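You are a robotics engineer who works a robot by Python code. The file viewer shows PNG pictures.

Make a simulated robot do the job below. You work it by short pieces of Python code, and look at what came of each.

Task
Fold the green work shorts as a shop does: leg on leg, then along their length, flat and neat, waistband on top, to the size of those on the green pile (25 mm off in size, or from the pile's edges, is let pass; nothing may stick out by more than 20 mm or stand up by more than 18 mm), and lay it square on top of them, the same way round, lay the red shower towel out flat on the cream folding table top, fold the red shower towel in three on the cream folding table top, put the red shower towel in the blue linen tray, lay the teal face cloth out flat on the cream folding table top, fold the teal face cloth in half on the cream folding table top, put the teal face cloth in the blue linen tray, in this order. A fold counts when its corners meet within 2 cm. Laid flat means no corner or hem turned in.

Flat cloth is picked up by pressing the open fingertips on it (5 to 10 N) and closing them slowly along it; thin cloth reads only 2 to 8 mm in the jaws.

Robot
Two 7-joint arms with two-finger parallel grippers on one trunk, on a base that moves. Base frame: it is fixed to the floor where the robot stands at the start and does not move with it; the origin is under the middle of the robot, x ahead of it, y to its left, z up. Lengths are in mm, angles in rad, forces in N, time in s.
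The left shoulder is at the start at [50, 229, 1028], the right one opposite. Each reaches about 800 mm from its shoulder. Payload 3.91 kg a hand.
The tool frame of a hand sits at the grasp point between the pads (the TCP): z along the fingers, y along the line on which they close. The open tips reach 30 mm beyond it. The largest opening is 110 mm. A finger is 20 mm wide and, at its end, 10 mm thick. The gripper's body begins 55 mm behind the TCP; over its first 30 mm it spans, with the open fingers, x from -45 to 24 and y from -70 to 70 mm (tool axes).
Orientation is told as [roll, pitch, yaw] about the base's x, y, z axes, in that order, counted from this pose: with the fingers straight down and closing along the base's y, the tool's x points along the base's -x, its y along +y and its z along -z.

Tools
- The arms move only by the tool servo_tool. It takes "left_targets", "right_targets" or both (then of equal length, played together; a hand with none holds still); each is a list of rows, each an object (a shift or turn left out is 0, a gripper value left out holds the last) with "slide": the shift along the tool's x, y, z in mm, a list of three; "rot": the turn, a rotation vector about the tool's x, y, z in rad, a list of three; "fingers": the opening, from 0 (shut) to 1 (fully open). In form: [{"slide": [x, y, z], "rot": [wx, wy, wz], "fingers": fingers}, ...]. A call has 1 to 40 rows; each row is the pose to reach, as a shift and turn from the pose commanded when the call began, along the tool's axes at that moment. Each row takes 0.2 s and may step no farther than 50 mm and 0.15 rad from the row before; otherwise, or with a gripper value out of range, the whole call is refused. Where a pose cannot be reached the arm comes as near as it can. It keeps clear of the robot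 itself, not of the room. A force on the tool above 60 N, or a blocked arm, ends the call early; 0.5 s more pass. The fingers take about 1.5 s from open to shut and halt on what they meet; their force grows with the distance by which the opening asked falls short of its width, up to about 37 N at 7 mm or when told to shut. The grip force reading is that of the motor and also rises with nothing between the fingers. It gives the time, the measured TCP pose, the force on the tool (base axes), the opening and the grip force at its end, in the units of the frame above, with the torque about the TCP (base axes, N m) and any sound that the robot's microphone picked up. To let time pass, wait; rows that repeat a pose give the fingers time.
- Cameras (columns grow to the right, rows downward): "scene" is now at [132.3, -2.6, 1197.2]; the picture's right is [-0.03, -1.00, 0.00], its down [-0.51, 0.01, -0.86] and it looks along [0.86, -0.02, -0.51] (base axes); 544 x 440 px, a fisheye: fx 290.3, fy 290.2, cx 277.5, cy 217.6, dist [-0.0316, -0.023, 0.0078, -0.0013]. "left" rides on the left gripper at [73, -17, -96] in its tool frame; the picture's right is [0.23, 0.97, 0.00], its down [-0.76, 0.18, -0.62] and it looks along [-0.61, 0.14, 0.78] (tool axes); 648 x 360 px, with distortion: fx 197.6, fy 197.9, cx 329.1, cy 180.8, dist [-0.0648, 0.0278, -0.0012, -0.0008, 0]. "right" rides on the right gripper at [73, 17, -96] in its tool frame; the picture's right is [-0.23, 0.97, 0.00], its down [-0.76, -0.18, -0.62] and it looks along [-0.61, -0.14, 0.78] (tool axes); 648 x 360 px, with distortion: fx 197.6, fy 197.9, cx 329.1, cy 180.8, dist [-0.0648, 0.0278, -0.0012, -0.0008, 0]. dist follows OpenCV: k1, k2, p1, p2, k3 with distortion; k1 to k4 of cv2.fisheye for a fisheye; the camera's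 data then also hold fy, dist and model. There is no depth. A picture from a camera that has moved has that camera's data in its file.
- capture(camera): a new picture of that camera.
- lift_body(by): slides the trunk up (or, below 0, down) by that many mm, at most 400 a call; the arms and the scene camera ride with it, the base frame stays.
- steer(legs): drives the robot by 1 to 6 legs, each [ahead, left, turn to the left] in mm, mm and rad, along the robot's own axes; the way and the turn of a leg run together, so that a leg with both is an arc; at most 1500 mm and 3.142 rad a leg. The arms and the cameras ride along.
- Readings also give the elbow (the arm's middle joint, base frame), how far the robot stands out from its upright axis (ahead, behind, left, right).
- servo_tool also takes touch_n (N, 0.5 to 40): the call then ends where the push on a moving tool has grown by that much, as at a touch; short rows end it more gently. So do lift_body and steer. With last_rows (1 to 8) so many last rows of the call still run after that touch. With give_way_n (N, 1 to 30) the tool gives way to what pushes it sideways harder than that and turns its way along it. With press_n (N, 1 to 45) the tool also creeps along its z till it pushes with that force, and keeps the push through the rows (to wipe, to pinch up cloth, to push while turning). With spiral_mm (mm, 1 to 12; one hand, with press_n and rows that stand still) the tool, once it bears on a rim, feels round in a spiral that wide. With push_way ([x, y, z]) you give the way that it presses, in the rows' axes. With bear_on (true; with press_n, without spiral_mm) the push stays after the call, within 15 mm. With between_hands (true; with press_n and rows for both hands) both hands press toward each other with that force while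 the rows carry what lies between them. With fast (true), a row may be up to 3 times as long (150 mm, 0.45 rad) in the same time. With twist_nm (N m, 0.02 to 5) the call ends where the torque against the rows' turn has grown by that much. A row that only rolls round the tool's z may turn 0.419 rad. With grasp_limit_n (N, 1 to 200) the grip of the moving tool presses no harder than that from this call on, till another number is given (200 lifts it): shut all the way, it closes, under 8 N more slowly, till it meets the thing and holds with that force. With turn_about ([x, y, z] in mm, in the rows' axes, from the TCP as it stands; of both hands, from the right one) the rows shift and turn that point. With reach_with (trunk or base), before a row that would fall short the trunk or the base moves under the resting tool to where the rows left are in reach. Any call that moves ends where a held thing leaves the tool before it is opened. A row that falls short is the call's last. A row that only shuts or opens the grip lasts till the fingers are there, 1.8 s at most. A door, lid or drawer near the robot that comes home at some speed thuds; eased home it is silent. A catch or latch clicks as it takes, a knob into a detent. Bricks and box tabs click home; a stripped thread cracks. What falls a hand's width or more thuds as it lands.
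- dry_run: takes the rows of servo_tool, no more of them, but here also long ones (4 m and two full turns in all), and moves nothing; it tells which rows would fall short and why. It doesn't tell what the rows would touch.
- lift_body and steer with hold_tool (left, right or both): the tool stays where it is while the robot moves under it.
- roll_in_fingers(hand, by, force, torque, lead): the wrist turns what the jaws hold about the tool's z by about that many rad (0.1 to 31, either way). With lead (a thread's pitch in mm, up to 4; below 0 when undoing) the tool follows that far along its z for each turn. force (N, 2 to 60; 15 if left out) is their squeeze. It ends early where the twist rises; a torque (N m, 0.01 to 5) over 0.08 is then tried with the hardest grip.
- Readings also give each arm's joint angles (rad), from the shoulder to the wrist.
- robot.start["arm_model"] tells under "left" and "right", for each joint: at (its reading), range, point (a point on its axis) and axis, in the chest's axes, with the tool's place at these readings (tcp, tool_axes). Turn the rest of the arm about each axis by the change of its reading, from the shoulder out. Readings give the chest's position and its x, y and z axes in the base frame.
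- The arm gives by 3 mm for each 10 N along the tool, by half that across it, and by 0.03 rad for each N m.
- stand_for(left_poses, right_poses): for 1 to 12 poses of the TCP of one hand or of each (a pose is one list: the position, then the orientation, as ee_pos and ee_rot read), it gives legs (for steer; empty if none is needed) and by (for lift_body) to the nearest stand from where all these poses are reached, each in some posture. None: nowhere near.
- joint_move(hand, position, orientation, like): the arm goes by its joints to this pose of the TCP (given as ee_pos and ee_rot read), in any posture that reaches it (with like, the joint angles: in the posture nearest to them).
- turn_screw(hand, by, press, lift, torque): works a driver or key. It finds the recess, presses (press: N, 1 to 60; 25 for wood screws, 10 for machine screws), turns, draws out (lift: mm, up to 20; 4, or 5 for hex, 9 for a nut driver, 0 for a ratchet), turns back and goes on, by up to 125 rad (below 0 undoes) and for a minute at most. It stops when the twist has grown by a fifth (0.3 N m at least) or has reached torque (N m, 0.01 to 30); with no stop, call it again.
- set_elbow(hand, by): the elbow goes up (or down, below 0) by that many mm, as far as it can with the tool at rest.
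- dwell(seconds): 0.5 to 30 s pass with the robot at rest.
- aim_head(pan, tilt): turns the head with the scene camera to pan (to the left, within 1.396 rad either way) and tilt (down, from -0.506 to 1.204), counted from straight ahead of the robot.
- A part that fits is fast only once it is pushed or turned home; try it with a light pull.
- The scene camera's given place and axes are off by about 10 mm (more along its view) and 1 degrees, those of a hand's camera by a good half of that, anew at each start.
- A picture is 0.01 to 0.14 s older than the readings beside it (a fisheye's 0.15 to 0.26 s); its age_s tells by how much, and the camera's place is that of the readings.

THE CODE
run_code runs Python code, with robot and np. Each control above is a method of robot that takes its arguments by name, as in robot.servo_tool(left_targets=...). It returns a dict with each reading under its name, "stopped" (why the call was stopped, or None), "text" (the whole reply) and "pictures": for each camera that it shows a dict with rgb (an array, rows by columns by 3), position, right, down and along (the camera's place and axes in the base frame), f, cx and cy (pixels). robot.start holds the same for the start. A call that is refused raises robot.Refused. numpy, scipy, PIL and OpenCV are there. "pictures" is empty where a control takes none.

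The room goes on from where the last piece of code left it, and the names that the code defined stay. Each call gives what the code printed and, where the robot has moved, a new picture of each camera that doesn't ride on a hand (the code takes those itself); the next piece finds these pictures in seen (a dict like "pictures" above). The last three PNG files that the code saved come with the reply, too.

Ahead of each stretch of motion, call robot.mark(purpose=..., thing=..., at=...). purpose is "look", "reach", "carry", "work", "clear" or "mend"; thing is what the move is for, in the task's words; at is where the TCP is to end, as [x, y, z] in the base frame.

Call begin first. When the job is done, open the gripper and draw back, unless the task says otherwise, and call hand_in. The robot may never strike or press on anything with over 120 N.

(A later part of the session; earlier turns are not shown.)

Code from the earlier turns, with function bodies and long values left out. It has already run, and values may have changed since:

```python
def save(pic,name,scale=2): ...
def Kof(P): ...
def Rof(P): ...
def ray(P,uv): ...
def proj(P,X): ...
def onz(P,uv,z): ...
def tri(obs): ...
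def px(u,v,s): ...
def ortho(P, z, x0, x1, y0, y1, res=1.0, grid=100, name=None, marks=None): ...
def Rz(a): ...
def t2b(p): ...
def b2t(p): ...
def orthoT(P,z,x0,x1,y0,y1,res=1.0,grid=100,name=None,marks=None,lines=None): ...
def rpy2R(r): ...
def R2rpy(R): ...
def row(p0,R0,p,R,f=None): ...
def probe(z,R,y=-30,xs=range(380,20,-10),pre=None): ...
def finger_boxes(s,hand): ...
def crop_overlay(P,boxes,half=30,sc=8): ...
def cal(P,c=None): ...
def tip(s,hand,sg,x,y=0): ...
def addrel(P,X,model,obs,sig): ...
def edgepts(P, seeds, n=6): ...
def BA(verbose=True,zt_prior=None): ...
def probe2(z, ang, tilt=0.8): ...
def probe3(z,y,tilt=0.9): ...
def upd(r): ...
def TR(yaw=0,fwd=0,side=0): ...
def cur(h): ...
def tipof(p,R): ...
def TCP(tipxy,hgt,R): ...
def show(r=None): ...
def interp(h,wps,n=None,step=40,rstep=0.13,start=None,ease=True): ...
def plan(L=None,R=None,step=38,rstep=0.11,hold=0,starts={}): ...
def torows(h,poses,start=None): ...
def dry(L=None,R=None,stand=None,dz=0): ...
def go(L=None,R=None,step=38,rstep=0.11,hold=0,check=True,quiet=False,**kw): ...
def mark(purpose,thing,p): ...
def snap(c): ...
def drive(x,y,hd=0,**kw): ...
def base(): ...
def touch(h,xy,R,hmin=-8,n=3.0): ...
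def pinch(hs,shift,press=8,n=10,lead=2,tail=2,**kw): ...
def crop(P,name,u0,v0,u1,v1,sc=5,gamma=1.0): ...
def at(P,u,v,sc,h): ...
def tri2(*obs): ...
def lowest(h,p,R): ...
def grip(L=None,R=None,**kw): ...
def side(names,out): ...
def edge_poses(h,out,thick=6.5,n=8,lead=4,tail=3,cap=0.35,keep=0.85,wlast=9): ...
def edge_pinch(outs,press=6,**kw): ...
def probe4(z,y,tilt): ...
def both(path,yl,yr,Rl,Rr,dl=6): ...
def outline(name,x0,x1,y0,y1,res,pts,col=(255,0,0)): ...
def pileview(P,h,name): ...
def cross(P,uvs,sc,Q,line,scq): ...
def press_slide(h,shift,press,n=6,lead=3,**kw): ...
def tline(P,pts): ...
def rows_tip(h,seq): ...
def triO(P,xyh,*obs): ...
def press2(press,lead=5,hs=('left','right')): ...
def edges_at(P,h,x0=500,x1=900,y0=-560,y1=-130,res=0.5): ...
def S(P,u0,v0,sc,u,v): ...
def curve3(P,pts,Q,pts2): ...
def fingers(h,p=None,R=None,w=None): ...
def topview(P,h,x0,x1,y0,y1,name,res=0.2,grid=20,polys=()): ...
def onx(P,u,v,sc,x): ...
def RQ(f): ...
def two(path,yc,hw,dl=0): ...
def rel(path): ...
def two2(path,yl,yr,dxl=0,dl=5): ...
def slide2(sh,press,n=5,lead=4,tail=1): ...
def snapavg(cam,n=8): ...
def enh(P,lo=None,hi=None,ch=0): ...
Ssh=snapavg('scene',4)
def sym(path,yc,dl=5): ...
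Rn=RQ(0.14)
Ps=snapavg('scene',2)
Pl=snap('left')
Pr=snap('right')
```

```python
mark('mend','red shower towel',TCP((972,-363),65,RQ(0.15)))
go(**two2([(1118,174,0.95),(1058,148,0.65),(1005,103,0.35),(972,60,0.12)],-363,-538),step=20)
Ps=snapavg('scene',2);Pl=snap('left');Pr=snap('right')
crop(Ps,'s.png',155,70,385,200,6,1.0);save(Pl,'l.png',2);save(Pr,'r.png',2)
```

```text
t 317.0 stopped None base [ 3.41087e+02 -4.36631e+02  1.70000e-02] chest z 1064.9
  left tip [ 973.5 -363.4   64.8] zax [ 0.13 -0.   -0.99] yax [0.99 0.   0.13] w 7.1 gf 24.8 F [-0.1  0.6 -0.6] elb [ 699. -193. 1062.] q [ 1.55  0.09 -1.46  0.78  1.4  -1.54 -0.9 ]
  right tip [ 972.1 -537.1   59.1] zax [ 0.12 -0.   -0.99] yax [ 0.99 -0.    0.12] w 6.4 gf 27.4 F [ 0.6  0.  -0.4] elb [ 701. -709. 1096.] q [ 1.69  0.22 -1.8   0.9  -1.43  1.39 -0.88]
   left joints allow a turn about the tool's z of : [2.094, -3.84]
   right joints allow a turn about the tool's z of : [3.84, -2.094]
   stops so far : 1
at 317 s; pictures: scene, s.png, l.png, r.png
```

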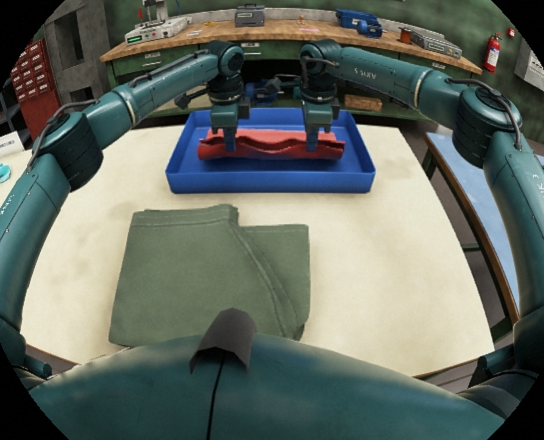

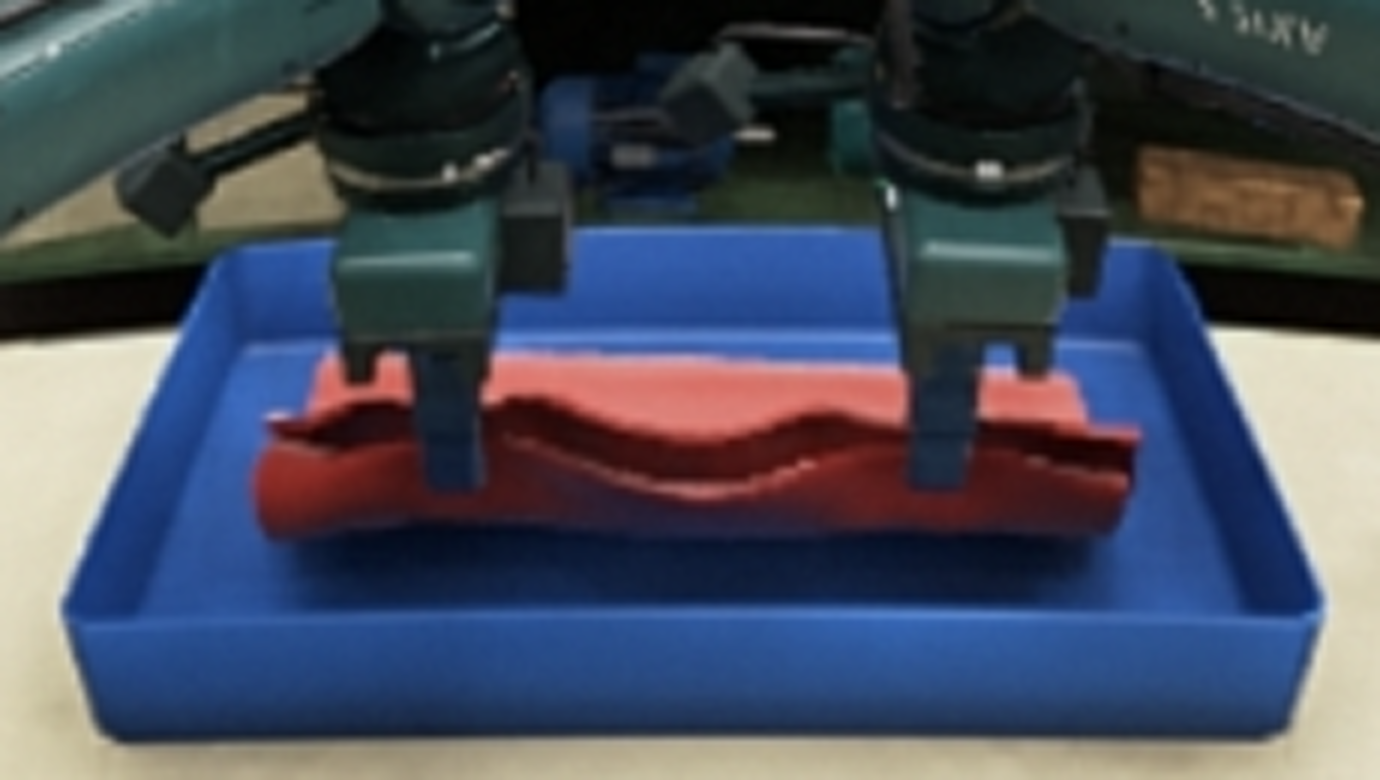

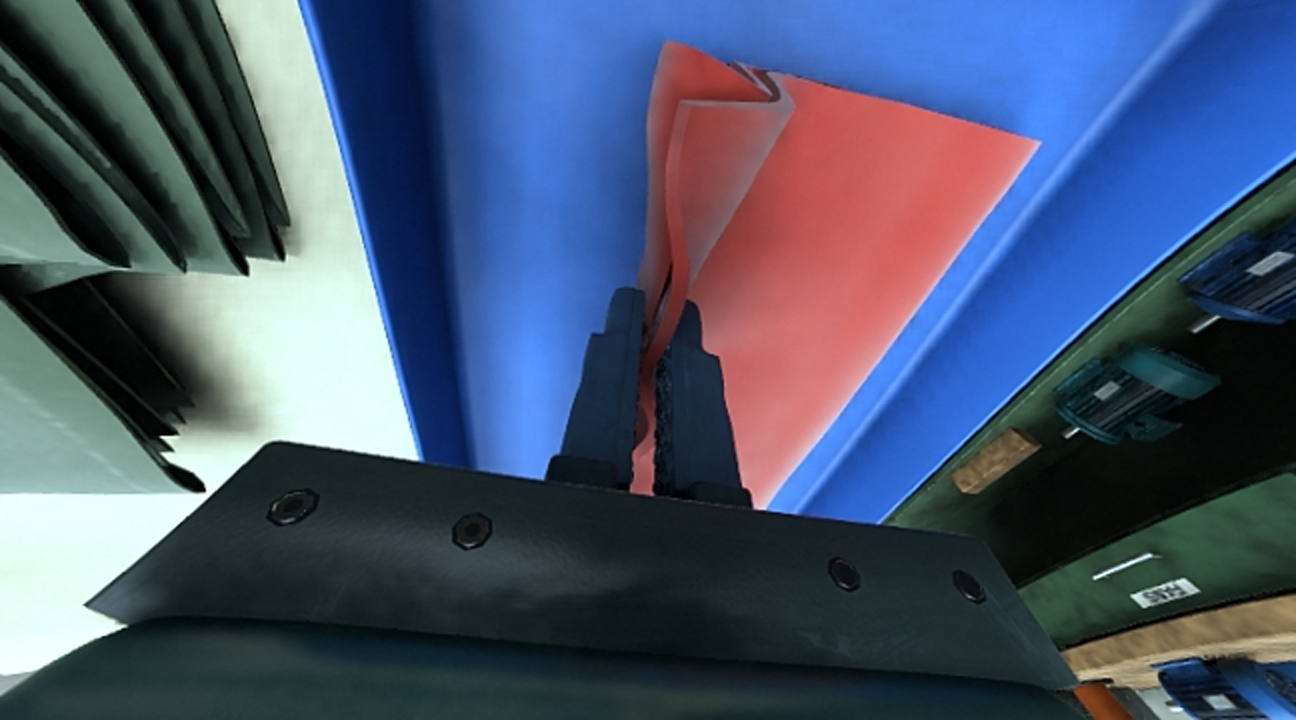

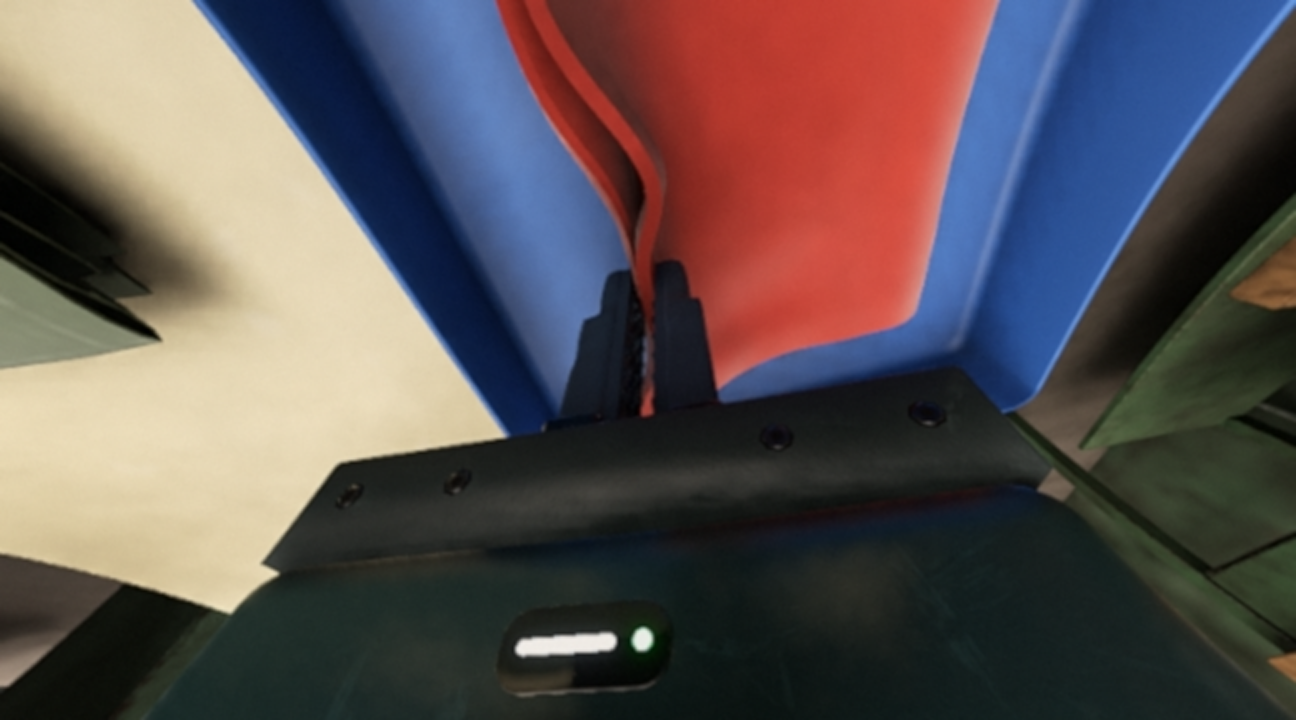

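```python
go(**two2([(958,36,0.15),(951,19,0.2)],-363,-538),step=12,quiet=True)
mark('clear','red shower towel',TCP((975,-345),115,RQ(0.12)))
grip(L=0.27,R=0.27)
go(L=[(TCP((948,-363),62,RQ(0.15)),RQ(0.15)),(TCP((975,-335),115,RQ(0.12)),RQ(0.12))],R=[(TCP((948,-538),57,RQ(0.15)),RQ(0.15)),(TCP((975,-580),110,RQ(0.12)),RQ(0.12))],step=24)
Ps=snapavg('scene',2);Pl=snapavg('left',2);Pr=snapavg('right',2)
crop(Ps,'s.png',155,90,385,200,6,1.0);save(Pl,'l.png',2);save(Pr,'r.png',2)
```

```text
t 322.9 stopped None base [ 3.41373e+02 -4.37053e+02  1.70000e-02] chest z 1064.0
  left tip [ 974.1 -335.6  110.1] zax [ 0.12 -0.   -0.99] yax [ 0.99 -0.01  0.12] w 30.2 gf 0.1 F [-0.6  0.5  0.1] elb [ 696. -175. 1084.] q [ 1.63  0.15 -1.44  0.8   1.45 -1.61 -0.95]
  right tip [ 972.6 -579.8  104.7] zax [ 0.12 -0.   -0.99] yax [ 0.99 -0.    0.12] w 29.5 gf 0.1 F [ 0.1 -0.2  0. ] elb [ 691. -740. 1118.] q [ 1.76  0.32 -1.78  0.96 -1.42  1.46 -0.94]
   left joints allow a turn about the tool's z of : [1.92, -4.014]
   right joints allow a turn about the tool's z of : [4.014, -1.92]
   stops so far : 1
at 323 s; pictures: scene, s.png, l.png, r.png
```

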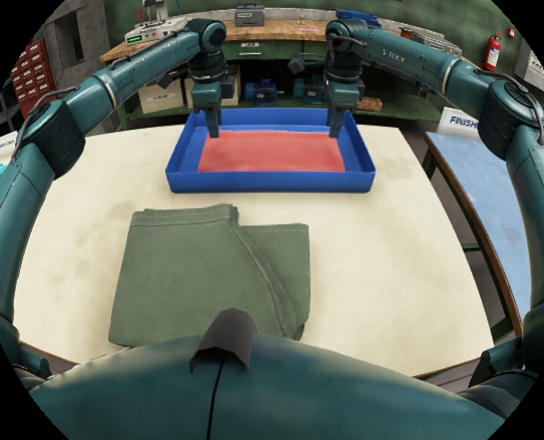

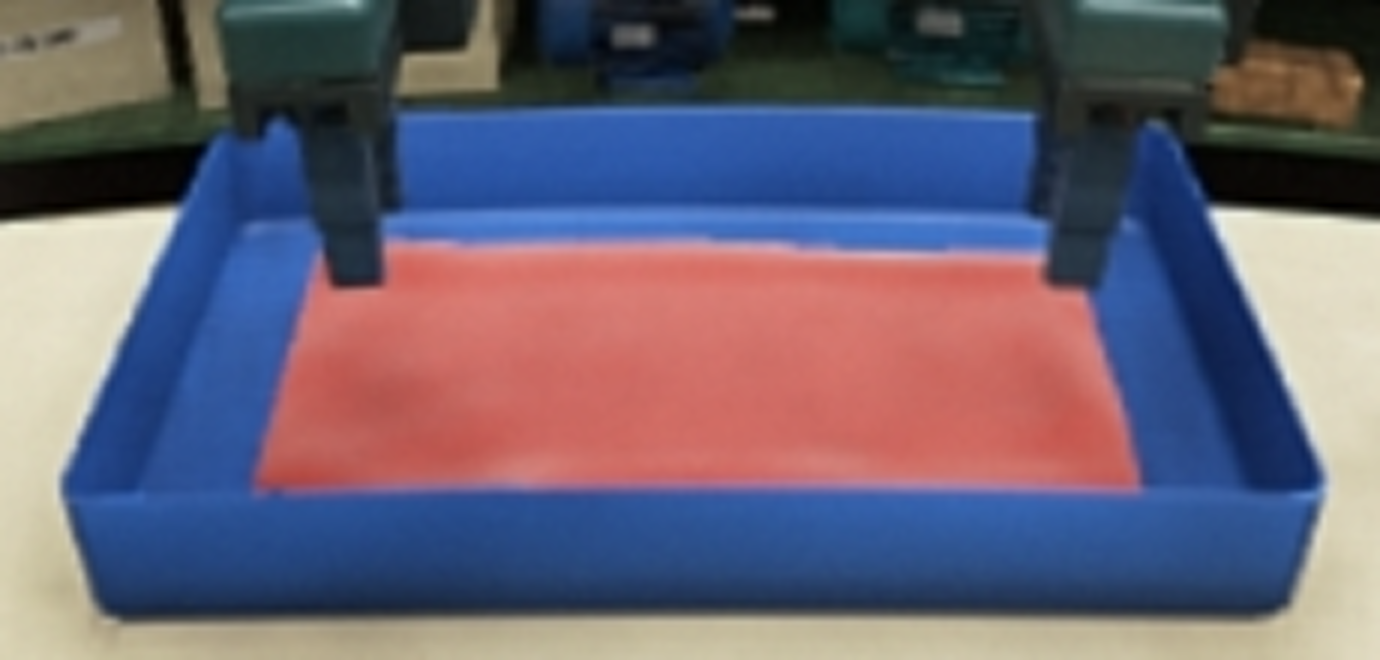

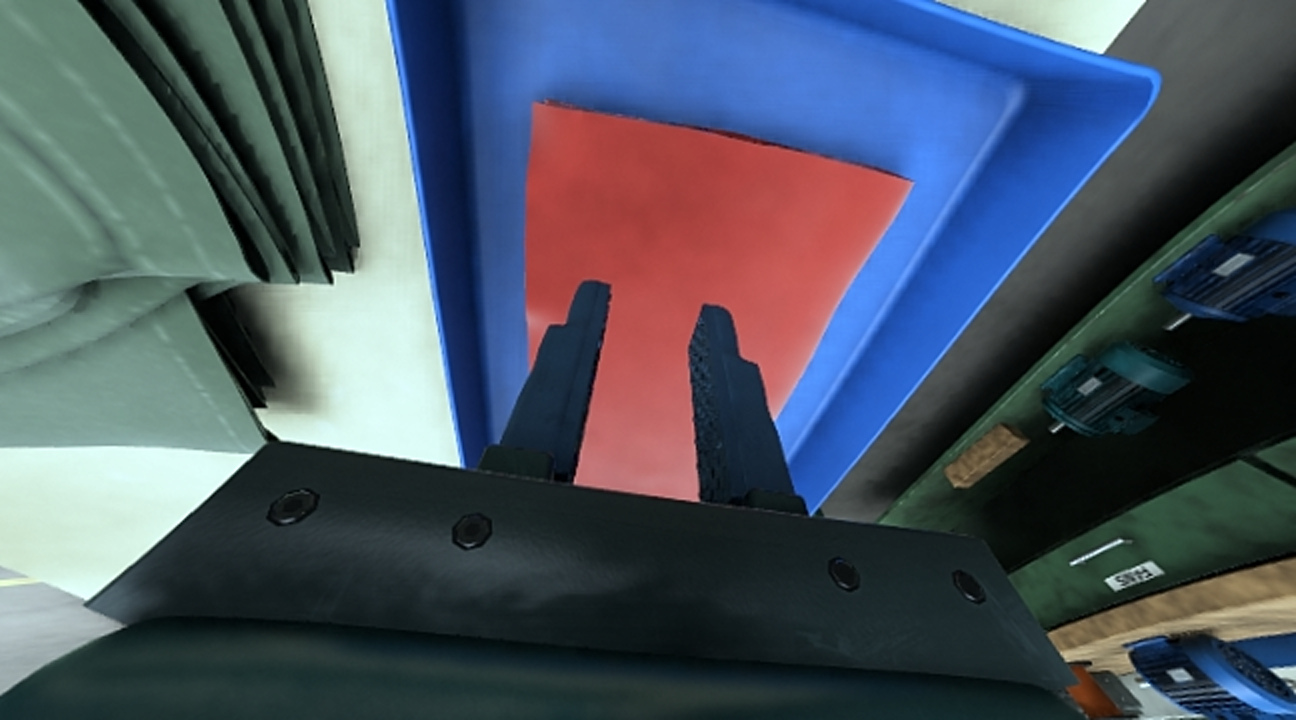

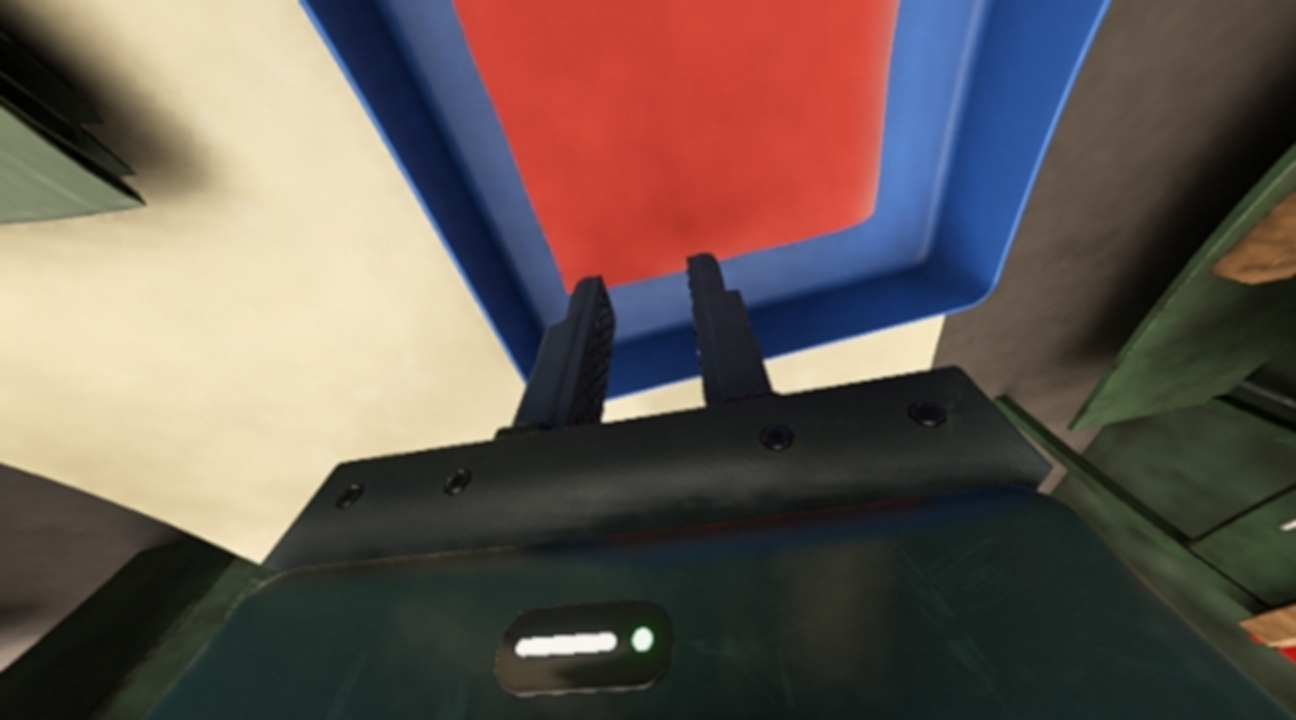

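```python
print('L',at(Pl,533,102,2,27),at(Pl,914,183,2,24),'R',at(Pr,568,296,2,24),at(Pr,873,213,2,20))
print(tri2(S(Ps,155,90,6,256,487),(Pl,533,102,2)))
crop(Pl,'l.png',255,35,470,110,6,0.6)
topview(Pl,25,890,1150,-480,-250,'a.png',res=0.35);topview(Pr,22,890,1150,-660,-450,'b.png',res=0.35);side(['a.png','b.png'],'s.png')
```

```text
L [ 923.9 -290.2] [1117.3 -285.8] R [ 926.  -613.1] [1112.1 -612. ]
(array([ 924.7, -289.1,   34.3]), [0.1, 0.1])
at 323 s; pictures: l.png, s.png
```

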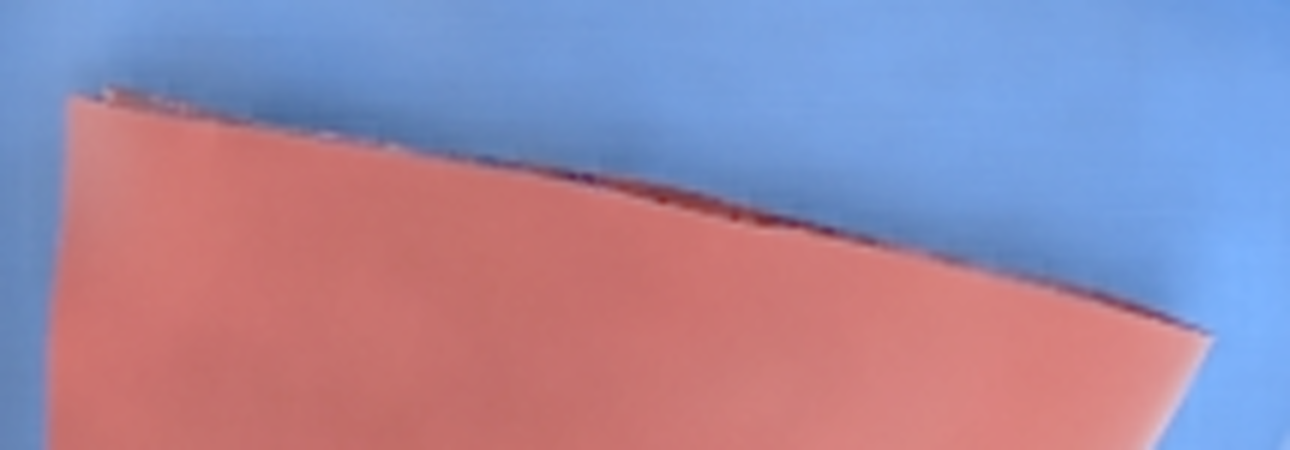

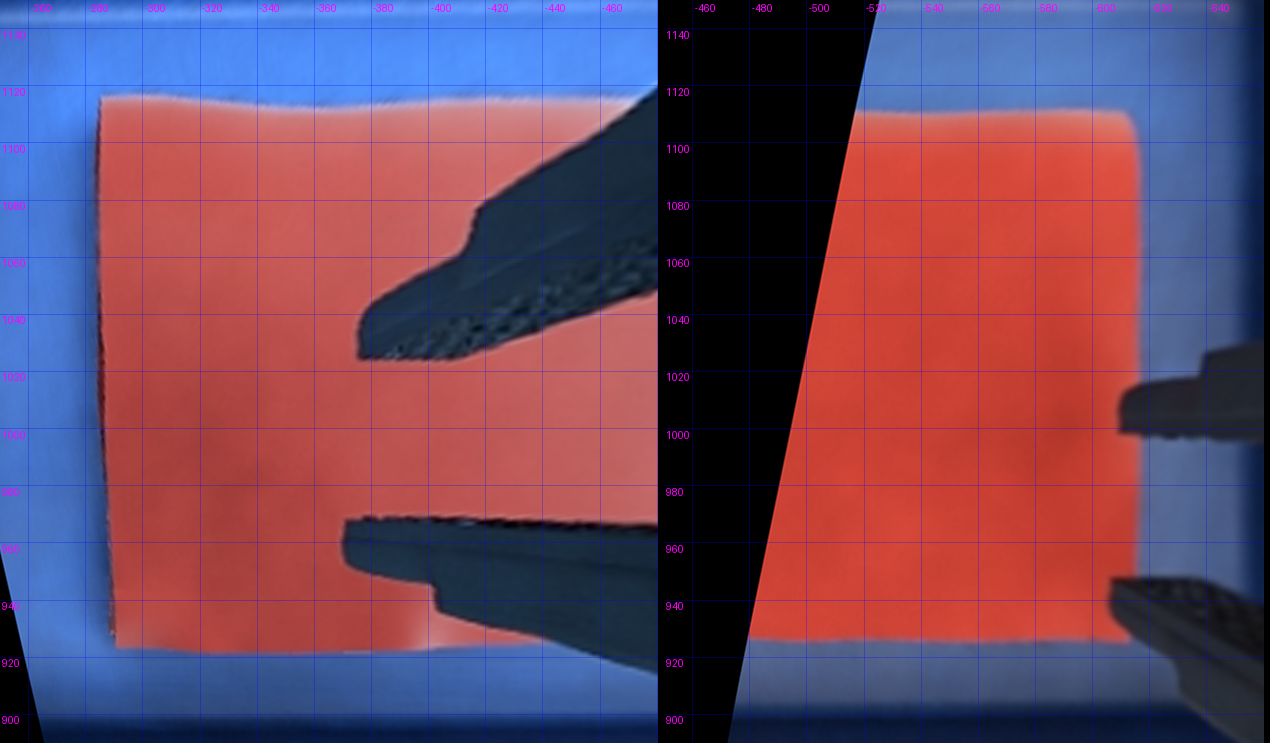

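```python
Rp_=RQ(0.08)
mark('work','red shower towel',TCP((955,-300),24,Rp_))
go(L=[(TCP((957,-302),62,Rp_),Rp_),(TCP((955,-300),31,Rp_),Rp_)],R=[(TCP((957,-600),57,Rp_),Rp_),(TCP((955,-602),26,Rp_),Rp_)],step=22,quiet=True)
press2(13,lead=7);show()
mark('clear','red shower towel',TCP((960,-200),125,RQ(0.1)))
pl_,_=cur('left');pr_,_=cur('right')
go(L=[(pl_+[0,0,45],Rp_),(TCP((962,-270),105,Rp_),Rp_),(TCP((965,-205),118,RQ(0.1)),RQ(0.1))],R=[(pr_+[0,0,45],Rp_),(TCP((958,-630),105,Rp_),TR(yaw=-1.1,fwd=0.1)),(TCP((965,-700),122,Rp_),TR(yaw=-0.6,fwd=0.1))],step=28,rstep=0.13)
Ps=snapavg('scene',2);Pl=snapavg('left',3);Pr=snapavg('right',3)
save(Pl,'l.png',2);save(Pr,'r.png',2)
```

```text
t 326.5 stopped None base [ 3.39065e+02 -4.36722e+02  1.70000e-02] chest z 1062.8
  left tip [ 955.1 -299.    20.5] zax [ 0.09  0.   -1.  ] yax [1.   0.   0.09] w 29.8 gf 0.2 F [-0.6  1.6 13.2] elb [ 688. -132. 1038.] q [ 1.48  0.29 -1.5   0.97  1.42 -1.5  -0.91]
  right tip [ 956.4 -601.8   13.4] zax [ 0.08  0.   -1.  ] yax [ 1.   -0.    0.08] w 29.5 gf 0.0 F [-1.9 -0.3 12.2] elb [ 689. -762. 1073.] q [ 1.62  0.39 -1.81  1.03 -1.46  1.34 -0.93]
   left_mean force : [-0.11, 1.14, 6.86]
   right_mean force : [-1.27, 0.1, 6.74]
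   left joints allow a turn about the tool's z of : [2.094, -3.84]
   right joints allow a turn about the tool's z of : [4.014, -1.92]
   stops so far : 1
t 328.9 stopped None base [ 3.41112e+02 -4.36946e+02  1.70000e-02] chest z 1067.2
  left tip [ 966.  -205.   109.5] zax [ 0.09  0.01 -1.  ] yax [ 1.   -0.    0.09] w 30.2 gf 0.1 F [-0.1  0.4 -0.3] elb [ 674.  -85. 1081.] q [ 1.61  0.45 -1.43  0.95  1.46 -1.64 -1.09]
  right tip [ 966.6 -699.9  114.5] zax [ 0.1 -0.  -1. ] yax [0.56 0.83 0.05] w 29.5 gf 0.0 F [-0.1 -0.1 -0.2] elb [ 666. -809. 1114.] q [ 1.76  0.56 -1.72  1.   -1.46  1.52 -2.1 ]
   left joints allow a turn about the tool's z of : [1.92, -4.014]
   right joints allow a turn about the tool's z of : [5.061, -0.873]
   stops so far : 1
at 329 s; pictures: scene, l.png, r.png
```

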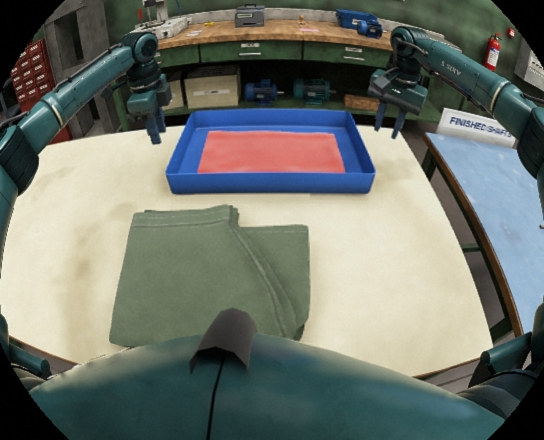

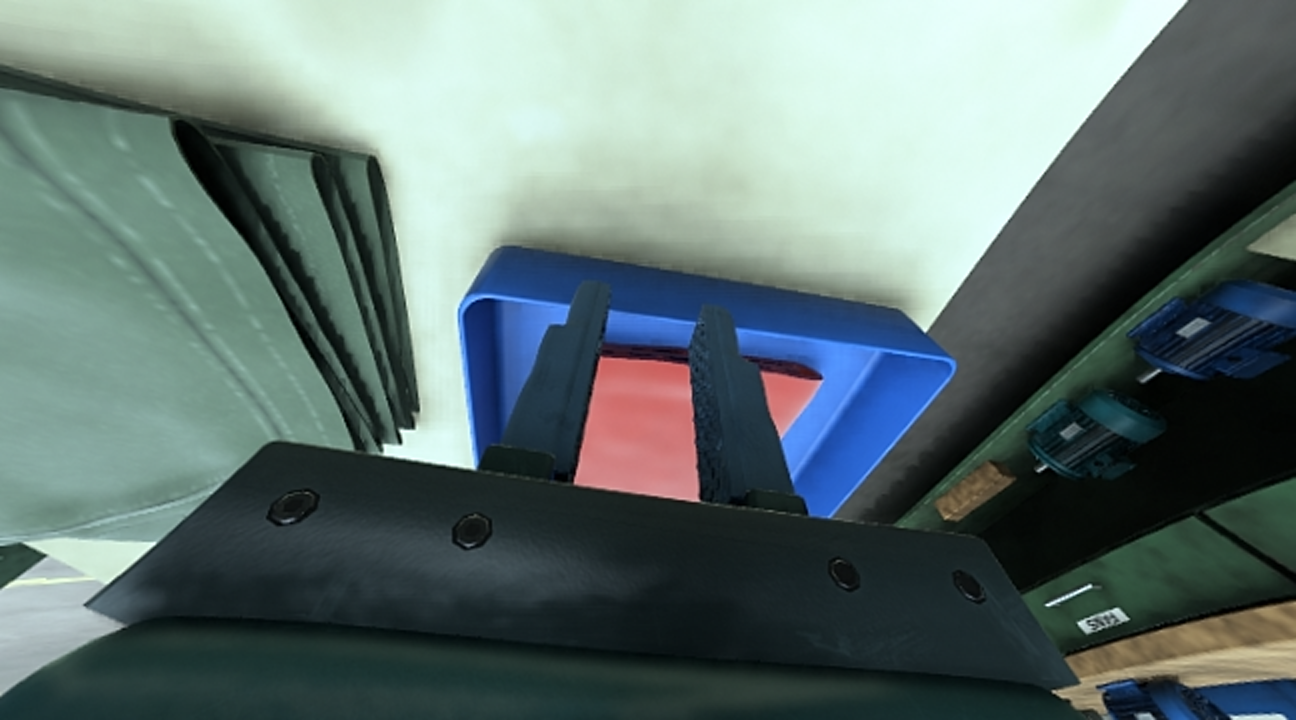

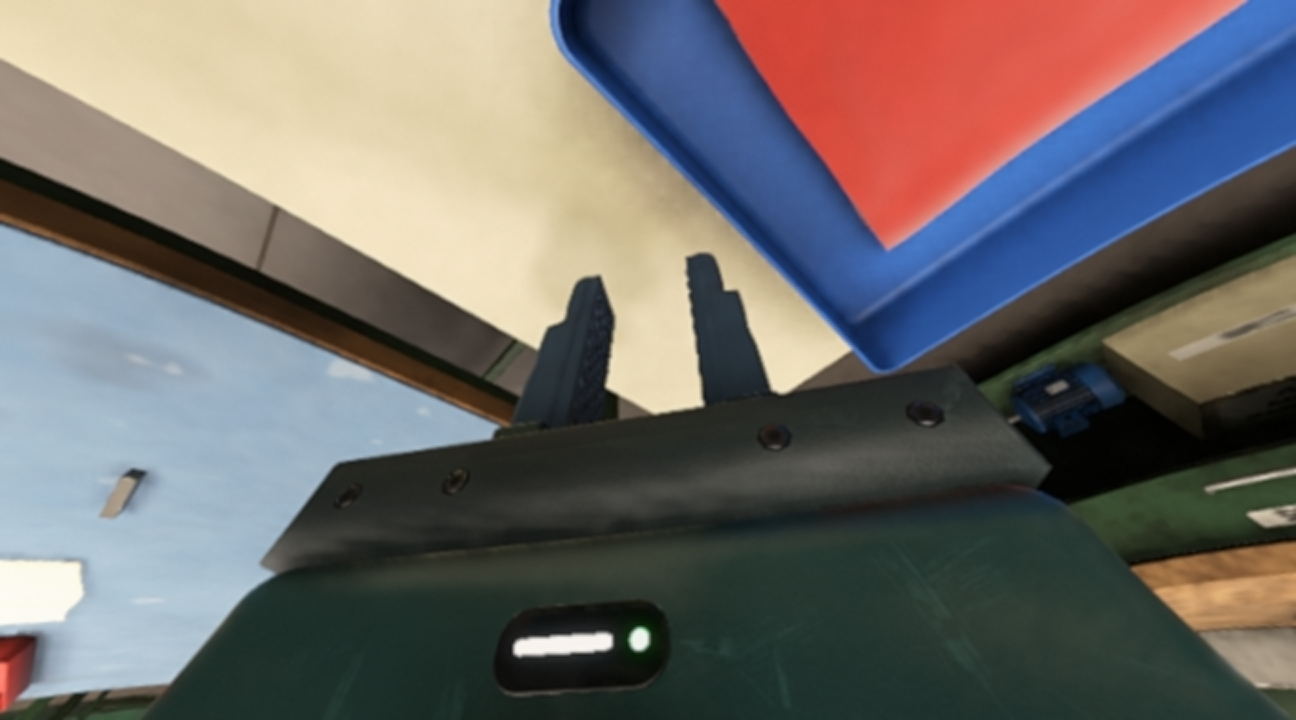

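```python
Lsh=Pl
print('packet',triO(Ssh,(799,-181,42),(Lsh,178,120,2)),'top pair',triO(Ssh,(805,-202,42),(Lsh,318,153,2)))
Rt=TR(fwd=0.15)
mark('clear','red shower towel',TCP((925,-190),150,Rt))
go(L=[(TCP((925,-190),150,Rt),Rt,0.35)],R=[(TCP((925,-700),150,Rt),Rt,0.35)],rstep=0.13)
Pl=snapavg('left',3);Pr=snapavg('right',3)
crop(Pl,'l.png',130,20,330,200,6,0.65);crop(Pr,'r.png',320,20,520,200,6,0.65)
```

```text
packet (array([ 794.6, -187.3,   47.6]), [2.3, 2.3]) top pair (array([ 821.9, -194.2,   25.7]), [3.3, 3.3])
t 332.3 stopped None base [ 3.41296e+02 -4.36869e+02  1.70000e-02] chest z 1063.2
  left tip [ 925.4 -190.3  149.9] zax [ 0.15 -0.   -0.99] yax [-0.  1. -0.] w 39.2 gf 0.1 F [-0.5  0.3 -0.6] elb [ 645.  -35. 1089.] q [ 1.66  0.64 -1.38  1.27  1.48 -1.7   0.61]
  right tip [ 925.  -700.5  150.1] zax [ 0.15  0.   -0.99] yax [-0.  1.  0.] w 38.5 gf 0.0 F [-0.1 -0.4 -0.2] elb [ 635. -851. 1129.] q [ 1.85  0.72 -1.71  1.31 -1.46  1.55 -2.55]
   left joints allow a turn about the tool's z of : [3.491, -2.443]
   right joints allow a turn about the tool's z of : [5.585, -0.349]
   stops so far : 1
at 332 s; pictures: scene, l.png, r.png
```

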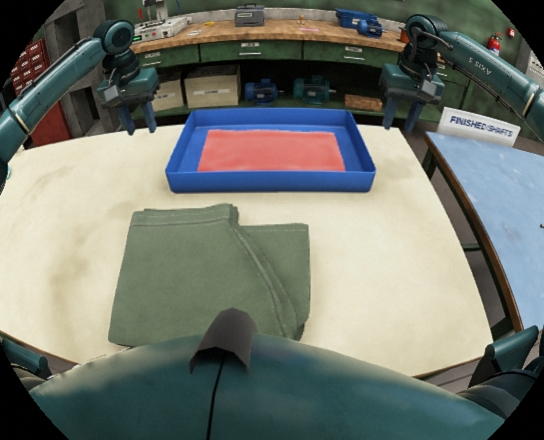

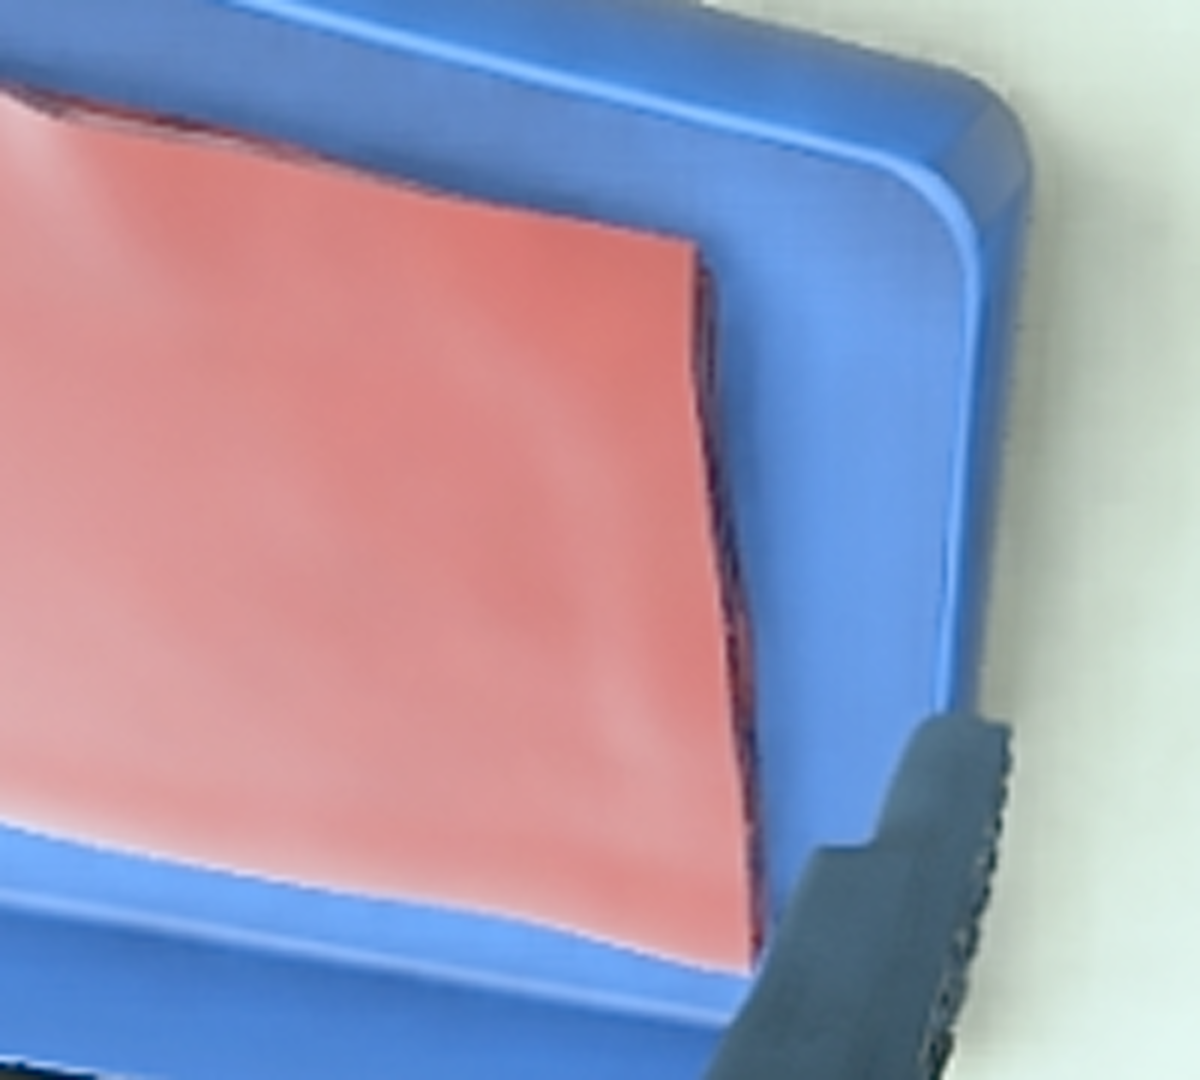

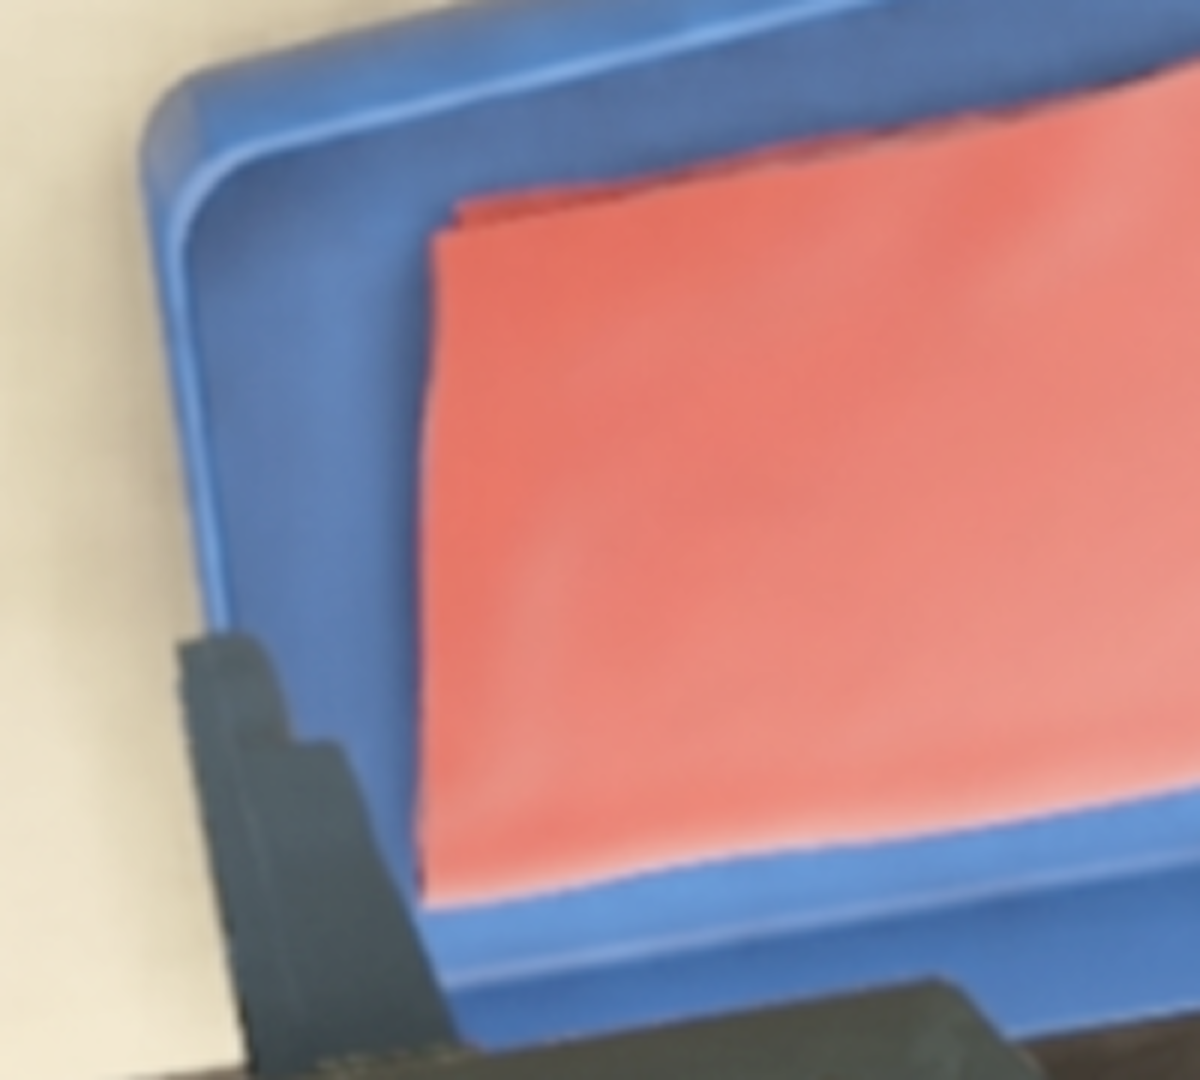

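```python
seam=[tuple(u) for u in tline(Ssh,[(766,-186,42),(766,-220,42),(768,-270,42),(772,-330,42),(779,-372,42)])]
curve3(Lsh,[px(u,v,2) for u,v in((30,168),(130,255),(220,370),(270,428))],Ssh,seam)
topview(Lsh,42,740,860,-420,-160,'a.png',res=0.25);topview(Lsh,28,740,860,-420,-160,'b.png',res=0.25)
topview(Ssh,42,740,860,-420,-160,'c.png',res=0.25)
```

```text
[ 755.1 -214.6   55. ] [0.0, 0.0] 29
[ 758.5 -245.5   51.8] [0.2, 0.2] 69
[ 762.1 -308.7   51.6] [0.0, 0.0] 128
[ 768.1 -355.    50.8] [0.0, 0.0] 176
at 332 s; pictures: a.png, b.png, c.png
```

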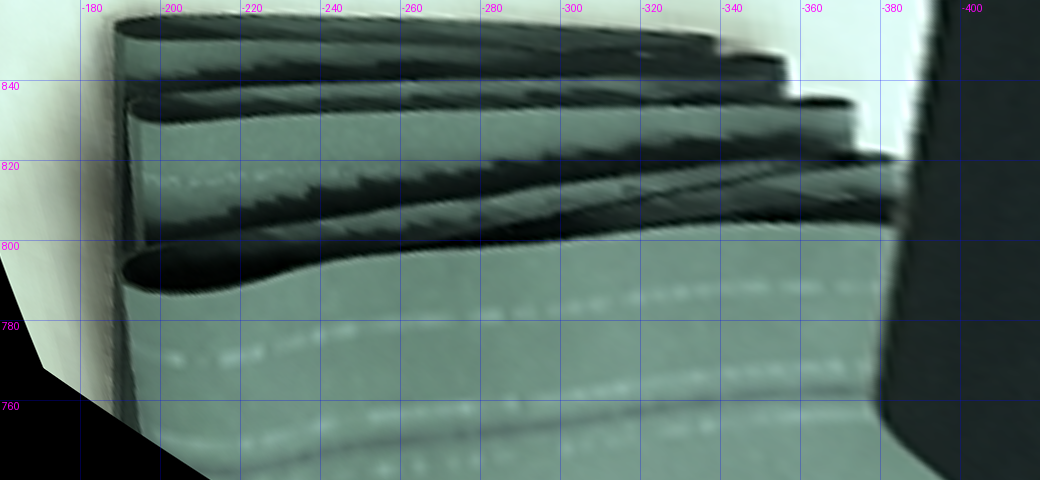

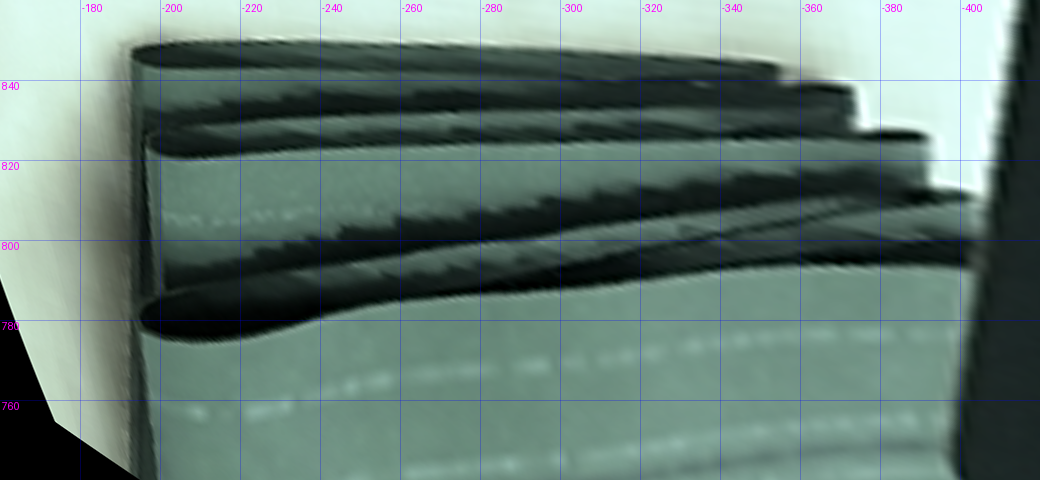

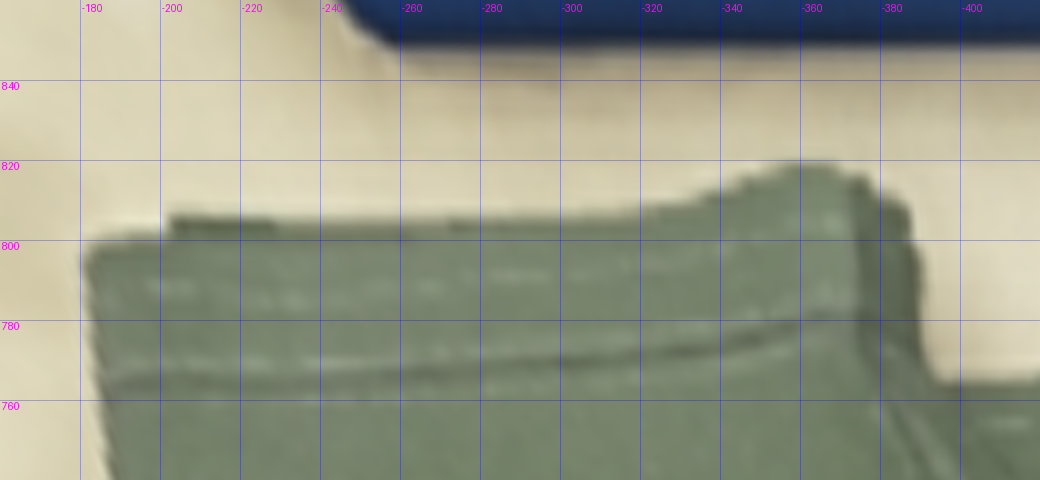

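```python
mark('reach','teal face cloth',TCP((925,925),150,Rt))
drive(338,680);show()
Ps=snapavg('scene',4);Pl=snapavg('left',3);Pr=snapavg('right',3);TC=(Ps,Pl,Pr)
save(Ps,'s.png',2);save(Pl,'l.png',2);save(Pr,'r.png',2)
```

```text
t 342.6 stopped None base [3.35105e+02 7.01510e+02 4.00000e-03] chest z 1063.5
  left tip [921.4 943.2 150.2] zax [ 0.15 -0.   -0.99] yax [ 0.01  1.   -0.  ] w 39.2 gf 0.0 F [-0.5  0.3 -0.8] elb [ 642. 1101. 1089.] q [ 1.66  0.64 -1.38  1.27  1.48 -1.7   0.61]
  right tip [916.7 432.9 150.1] zax [ 0.15 -0.   -0.99] yax [0.01 1.   0.  ] w 38.5 gf 0.0 F [-0.2  0.  -0.4] elb [ 625.  285. 1129.] q [ 1.85  0.72 -1.71  1.31 -1.46  1.55 -2.55]
   stops so far : 1
at 343 s; pictures: scene, s.png, l.png, r.png
```

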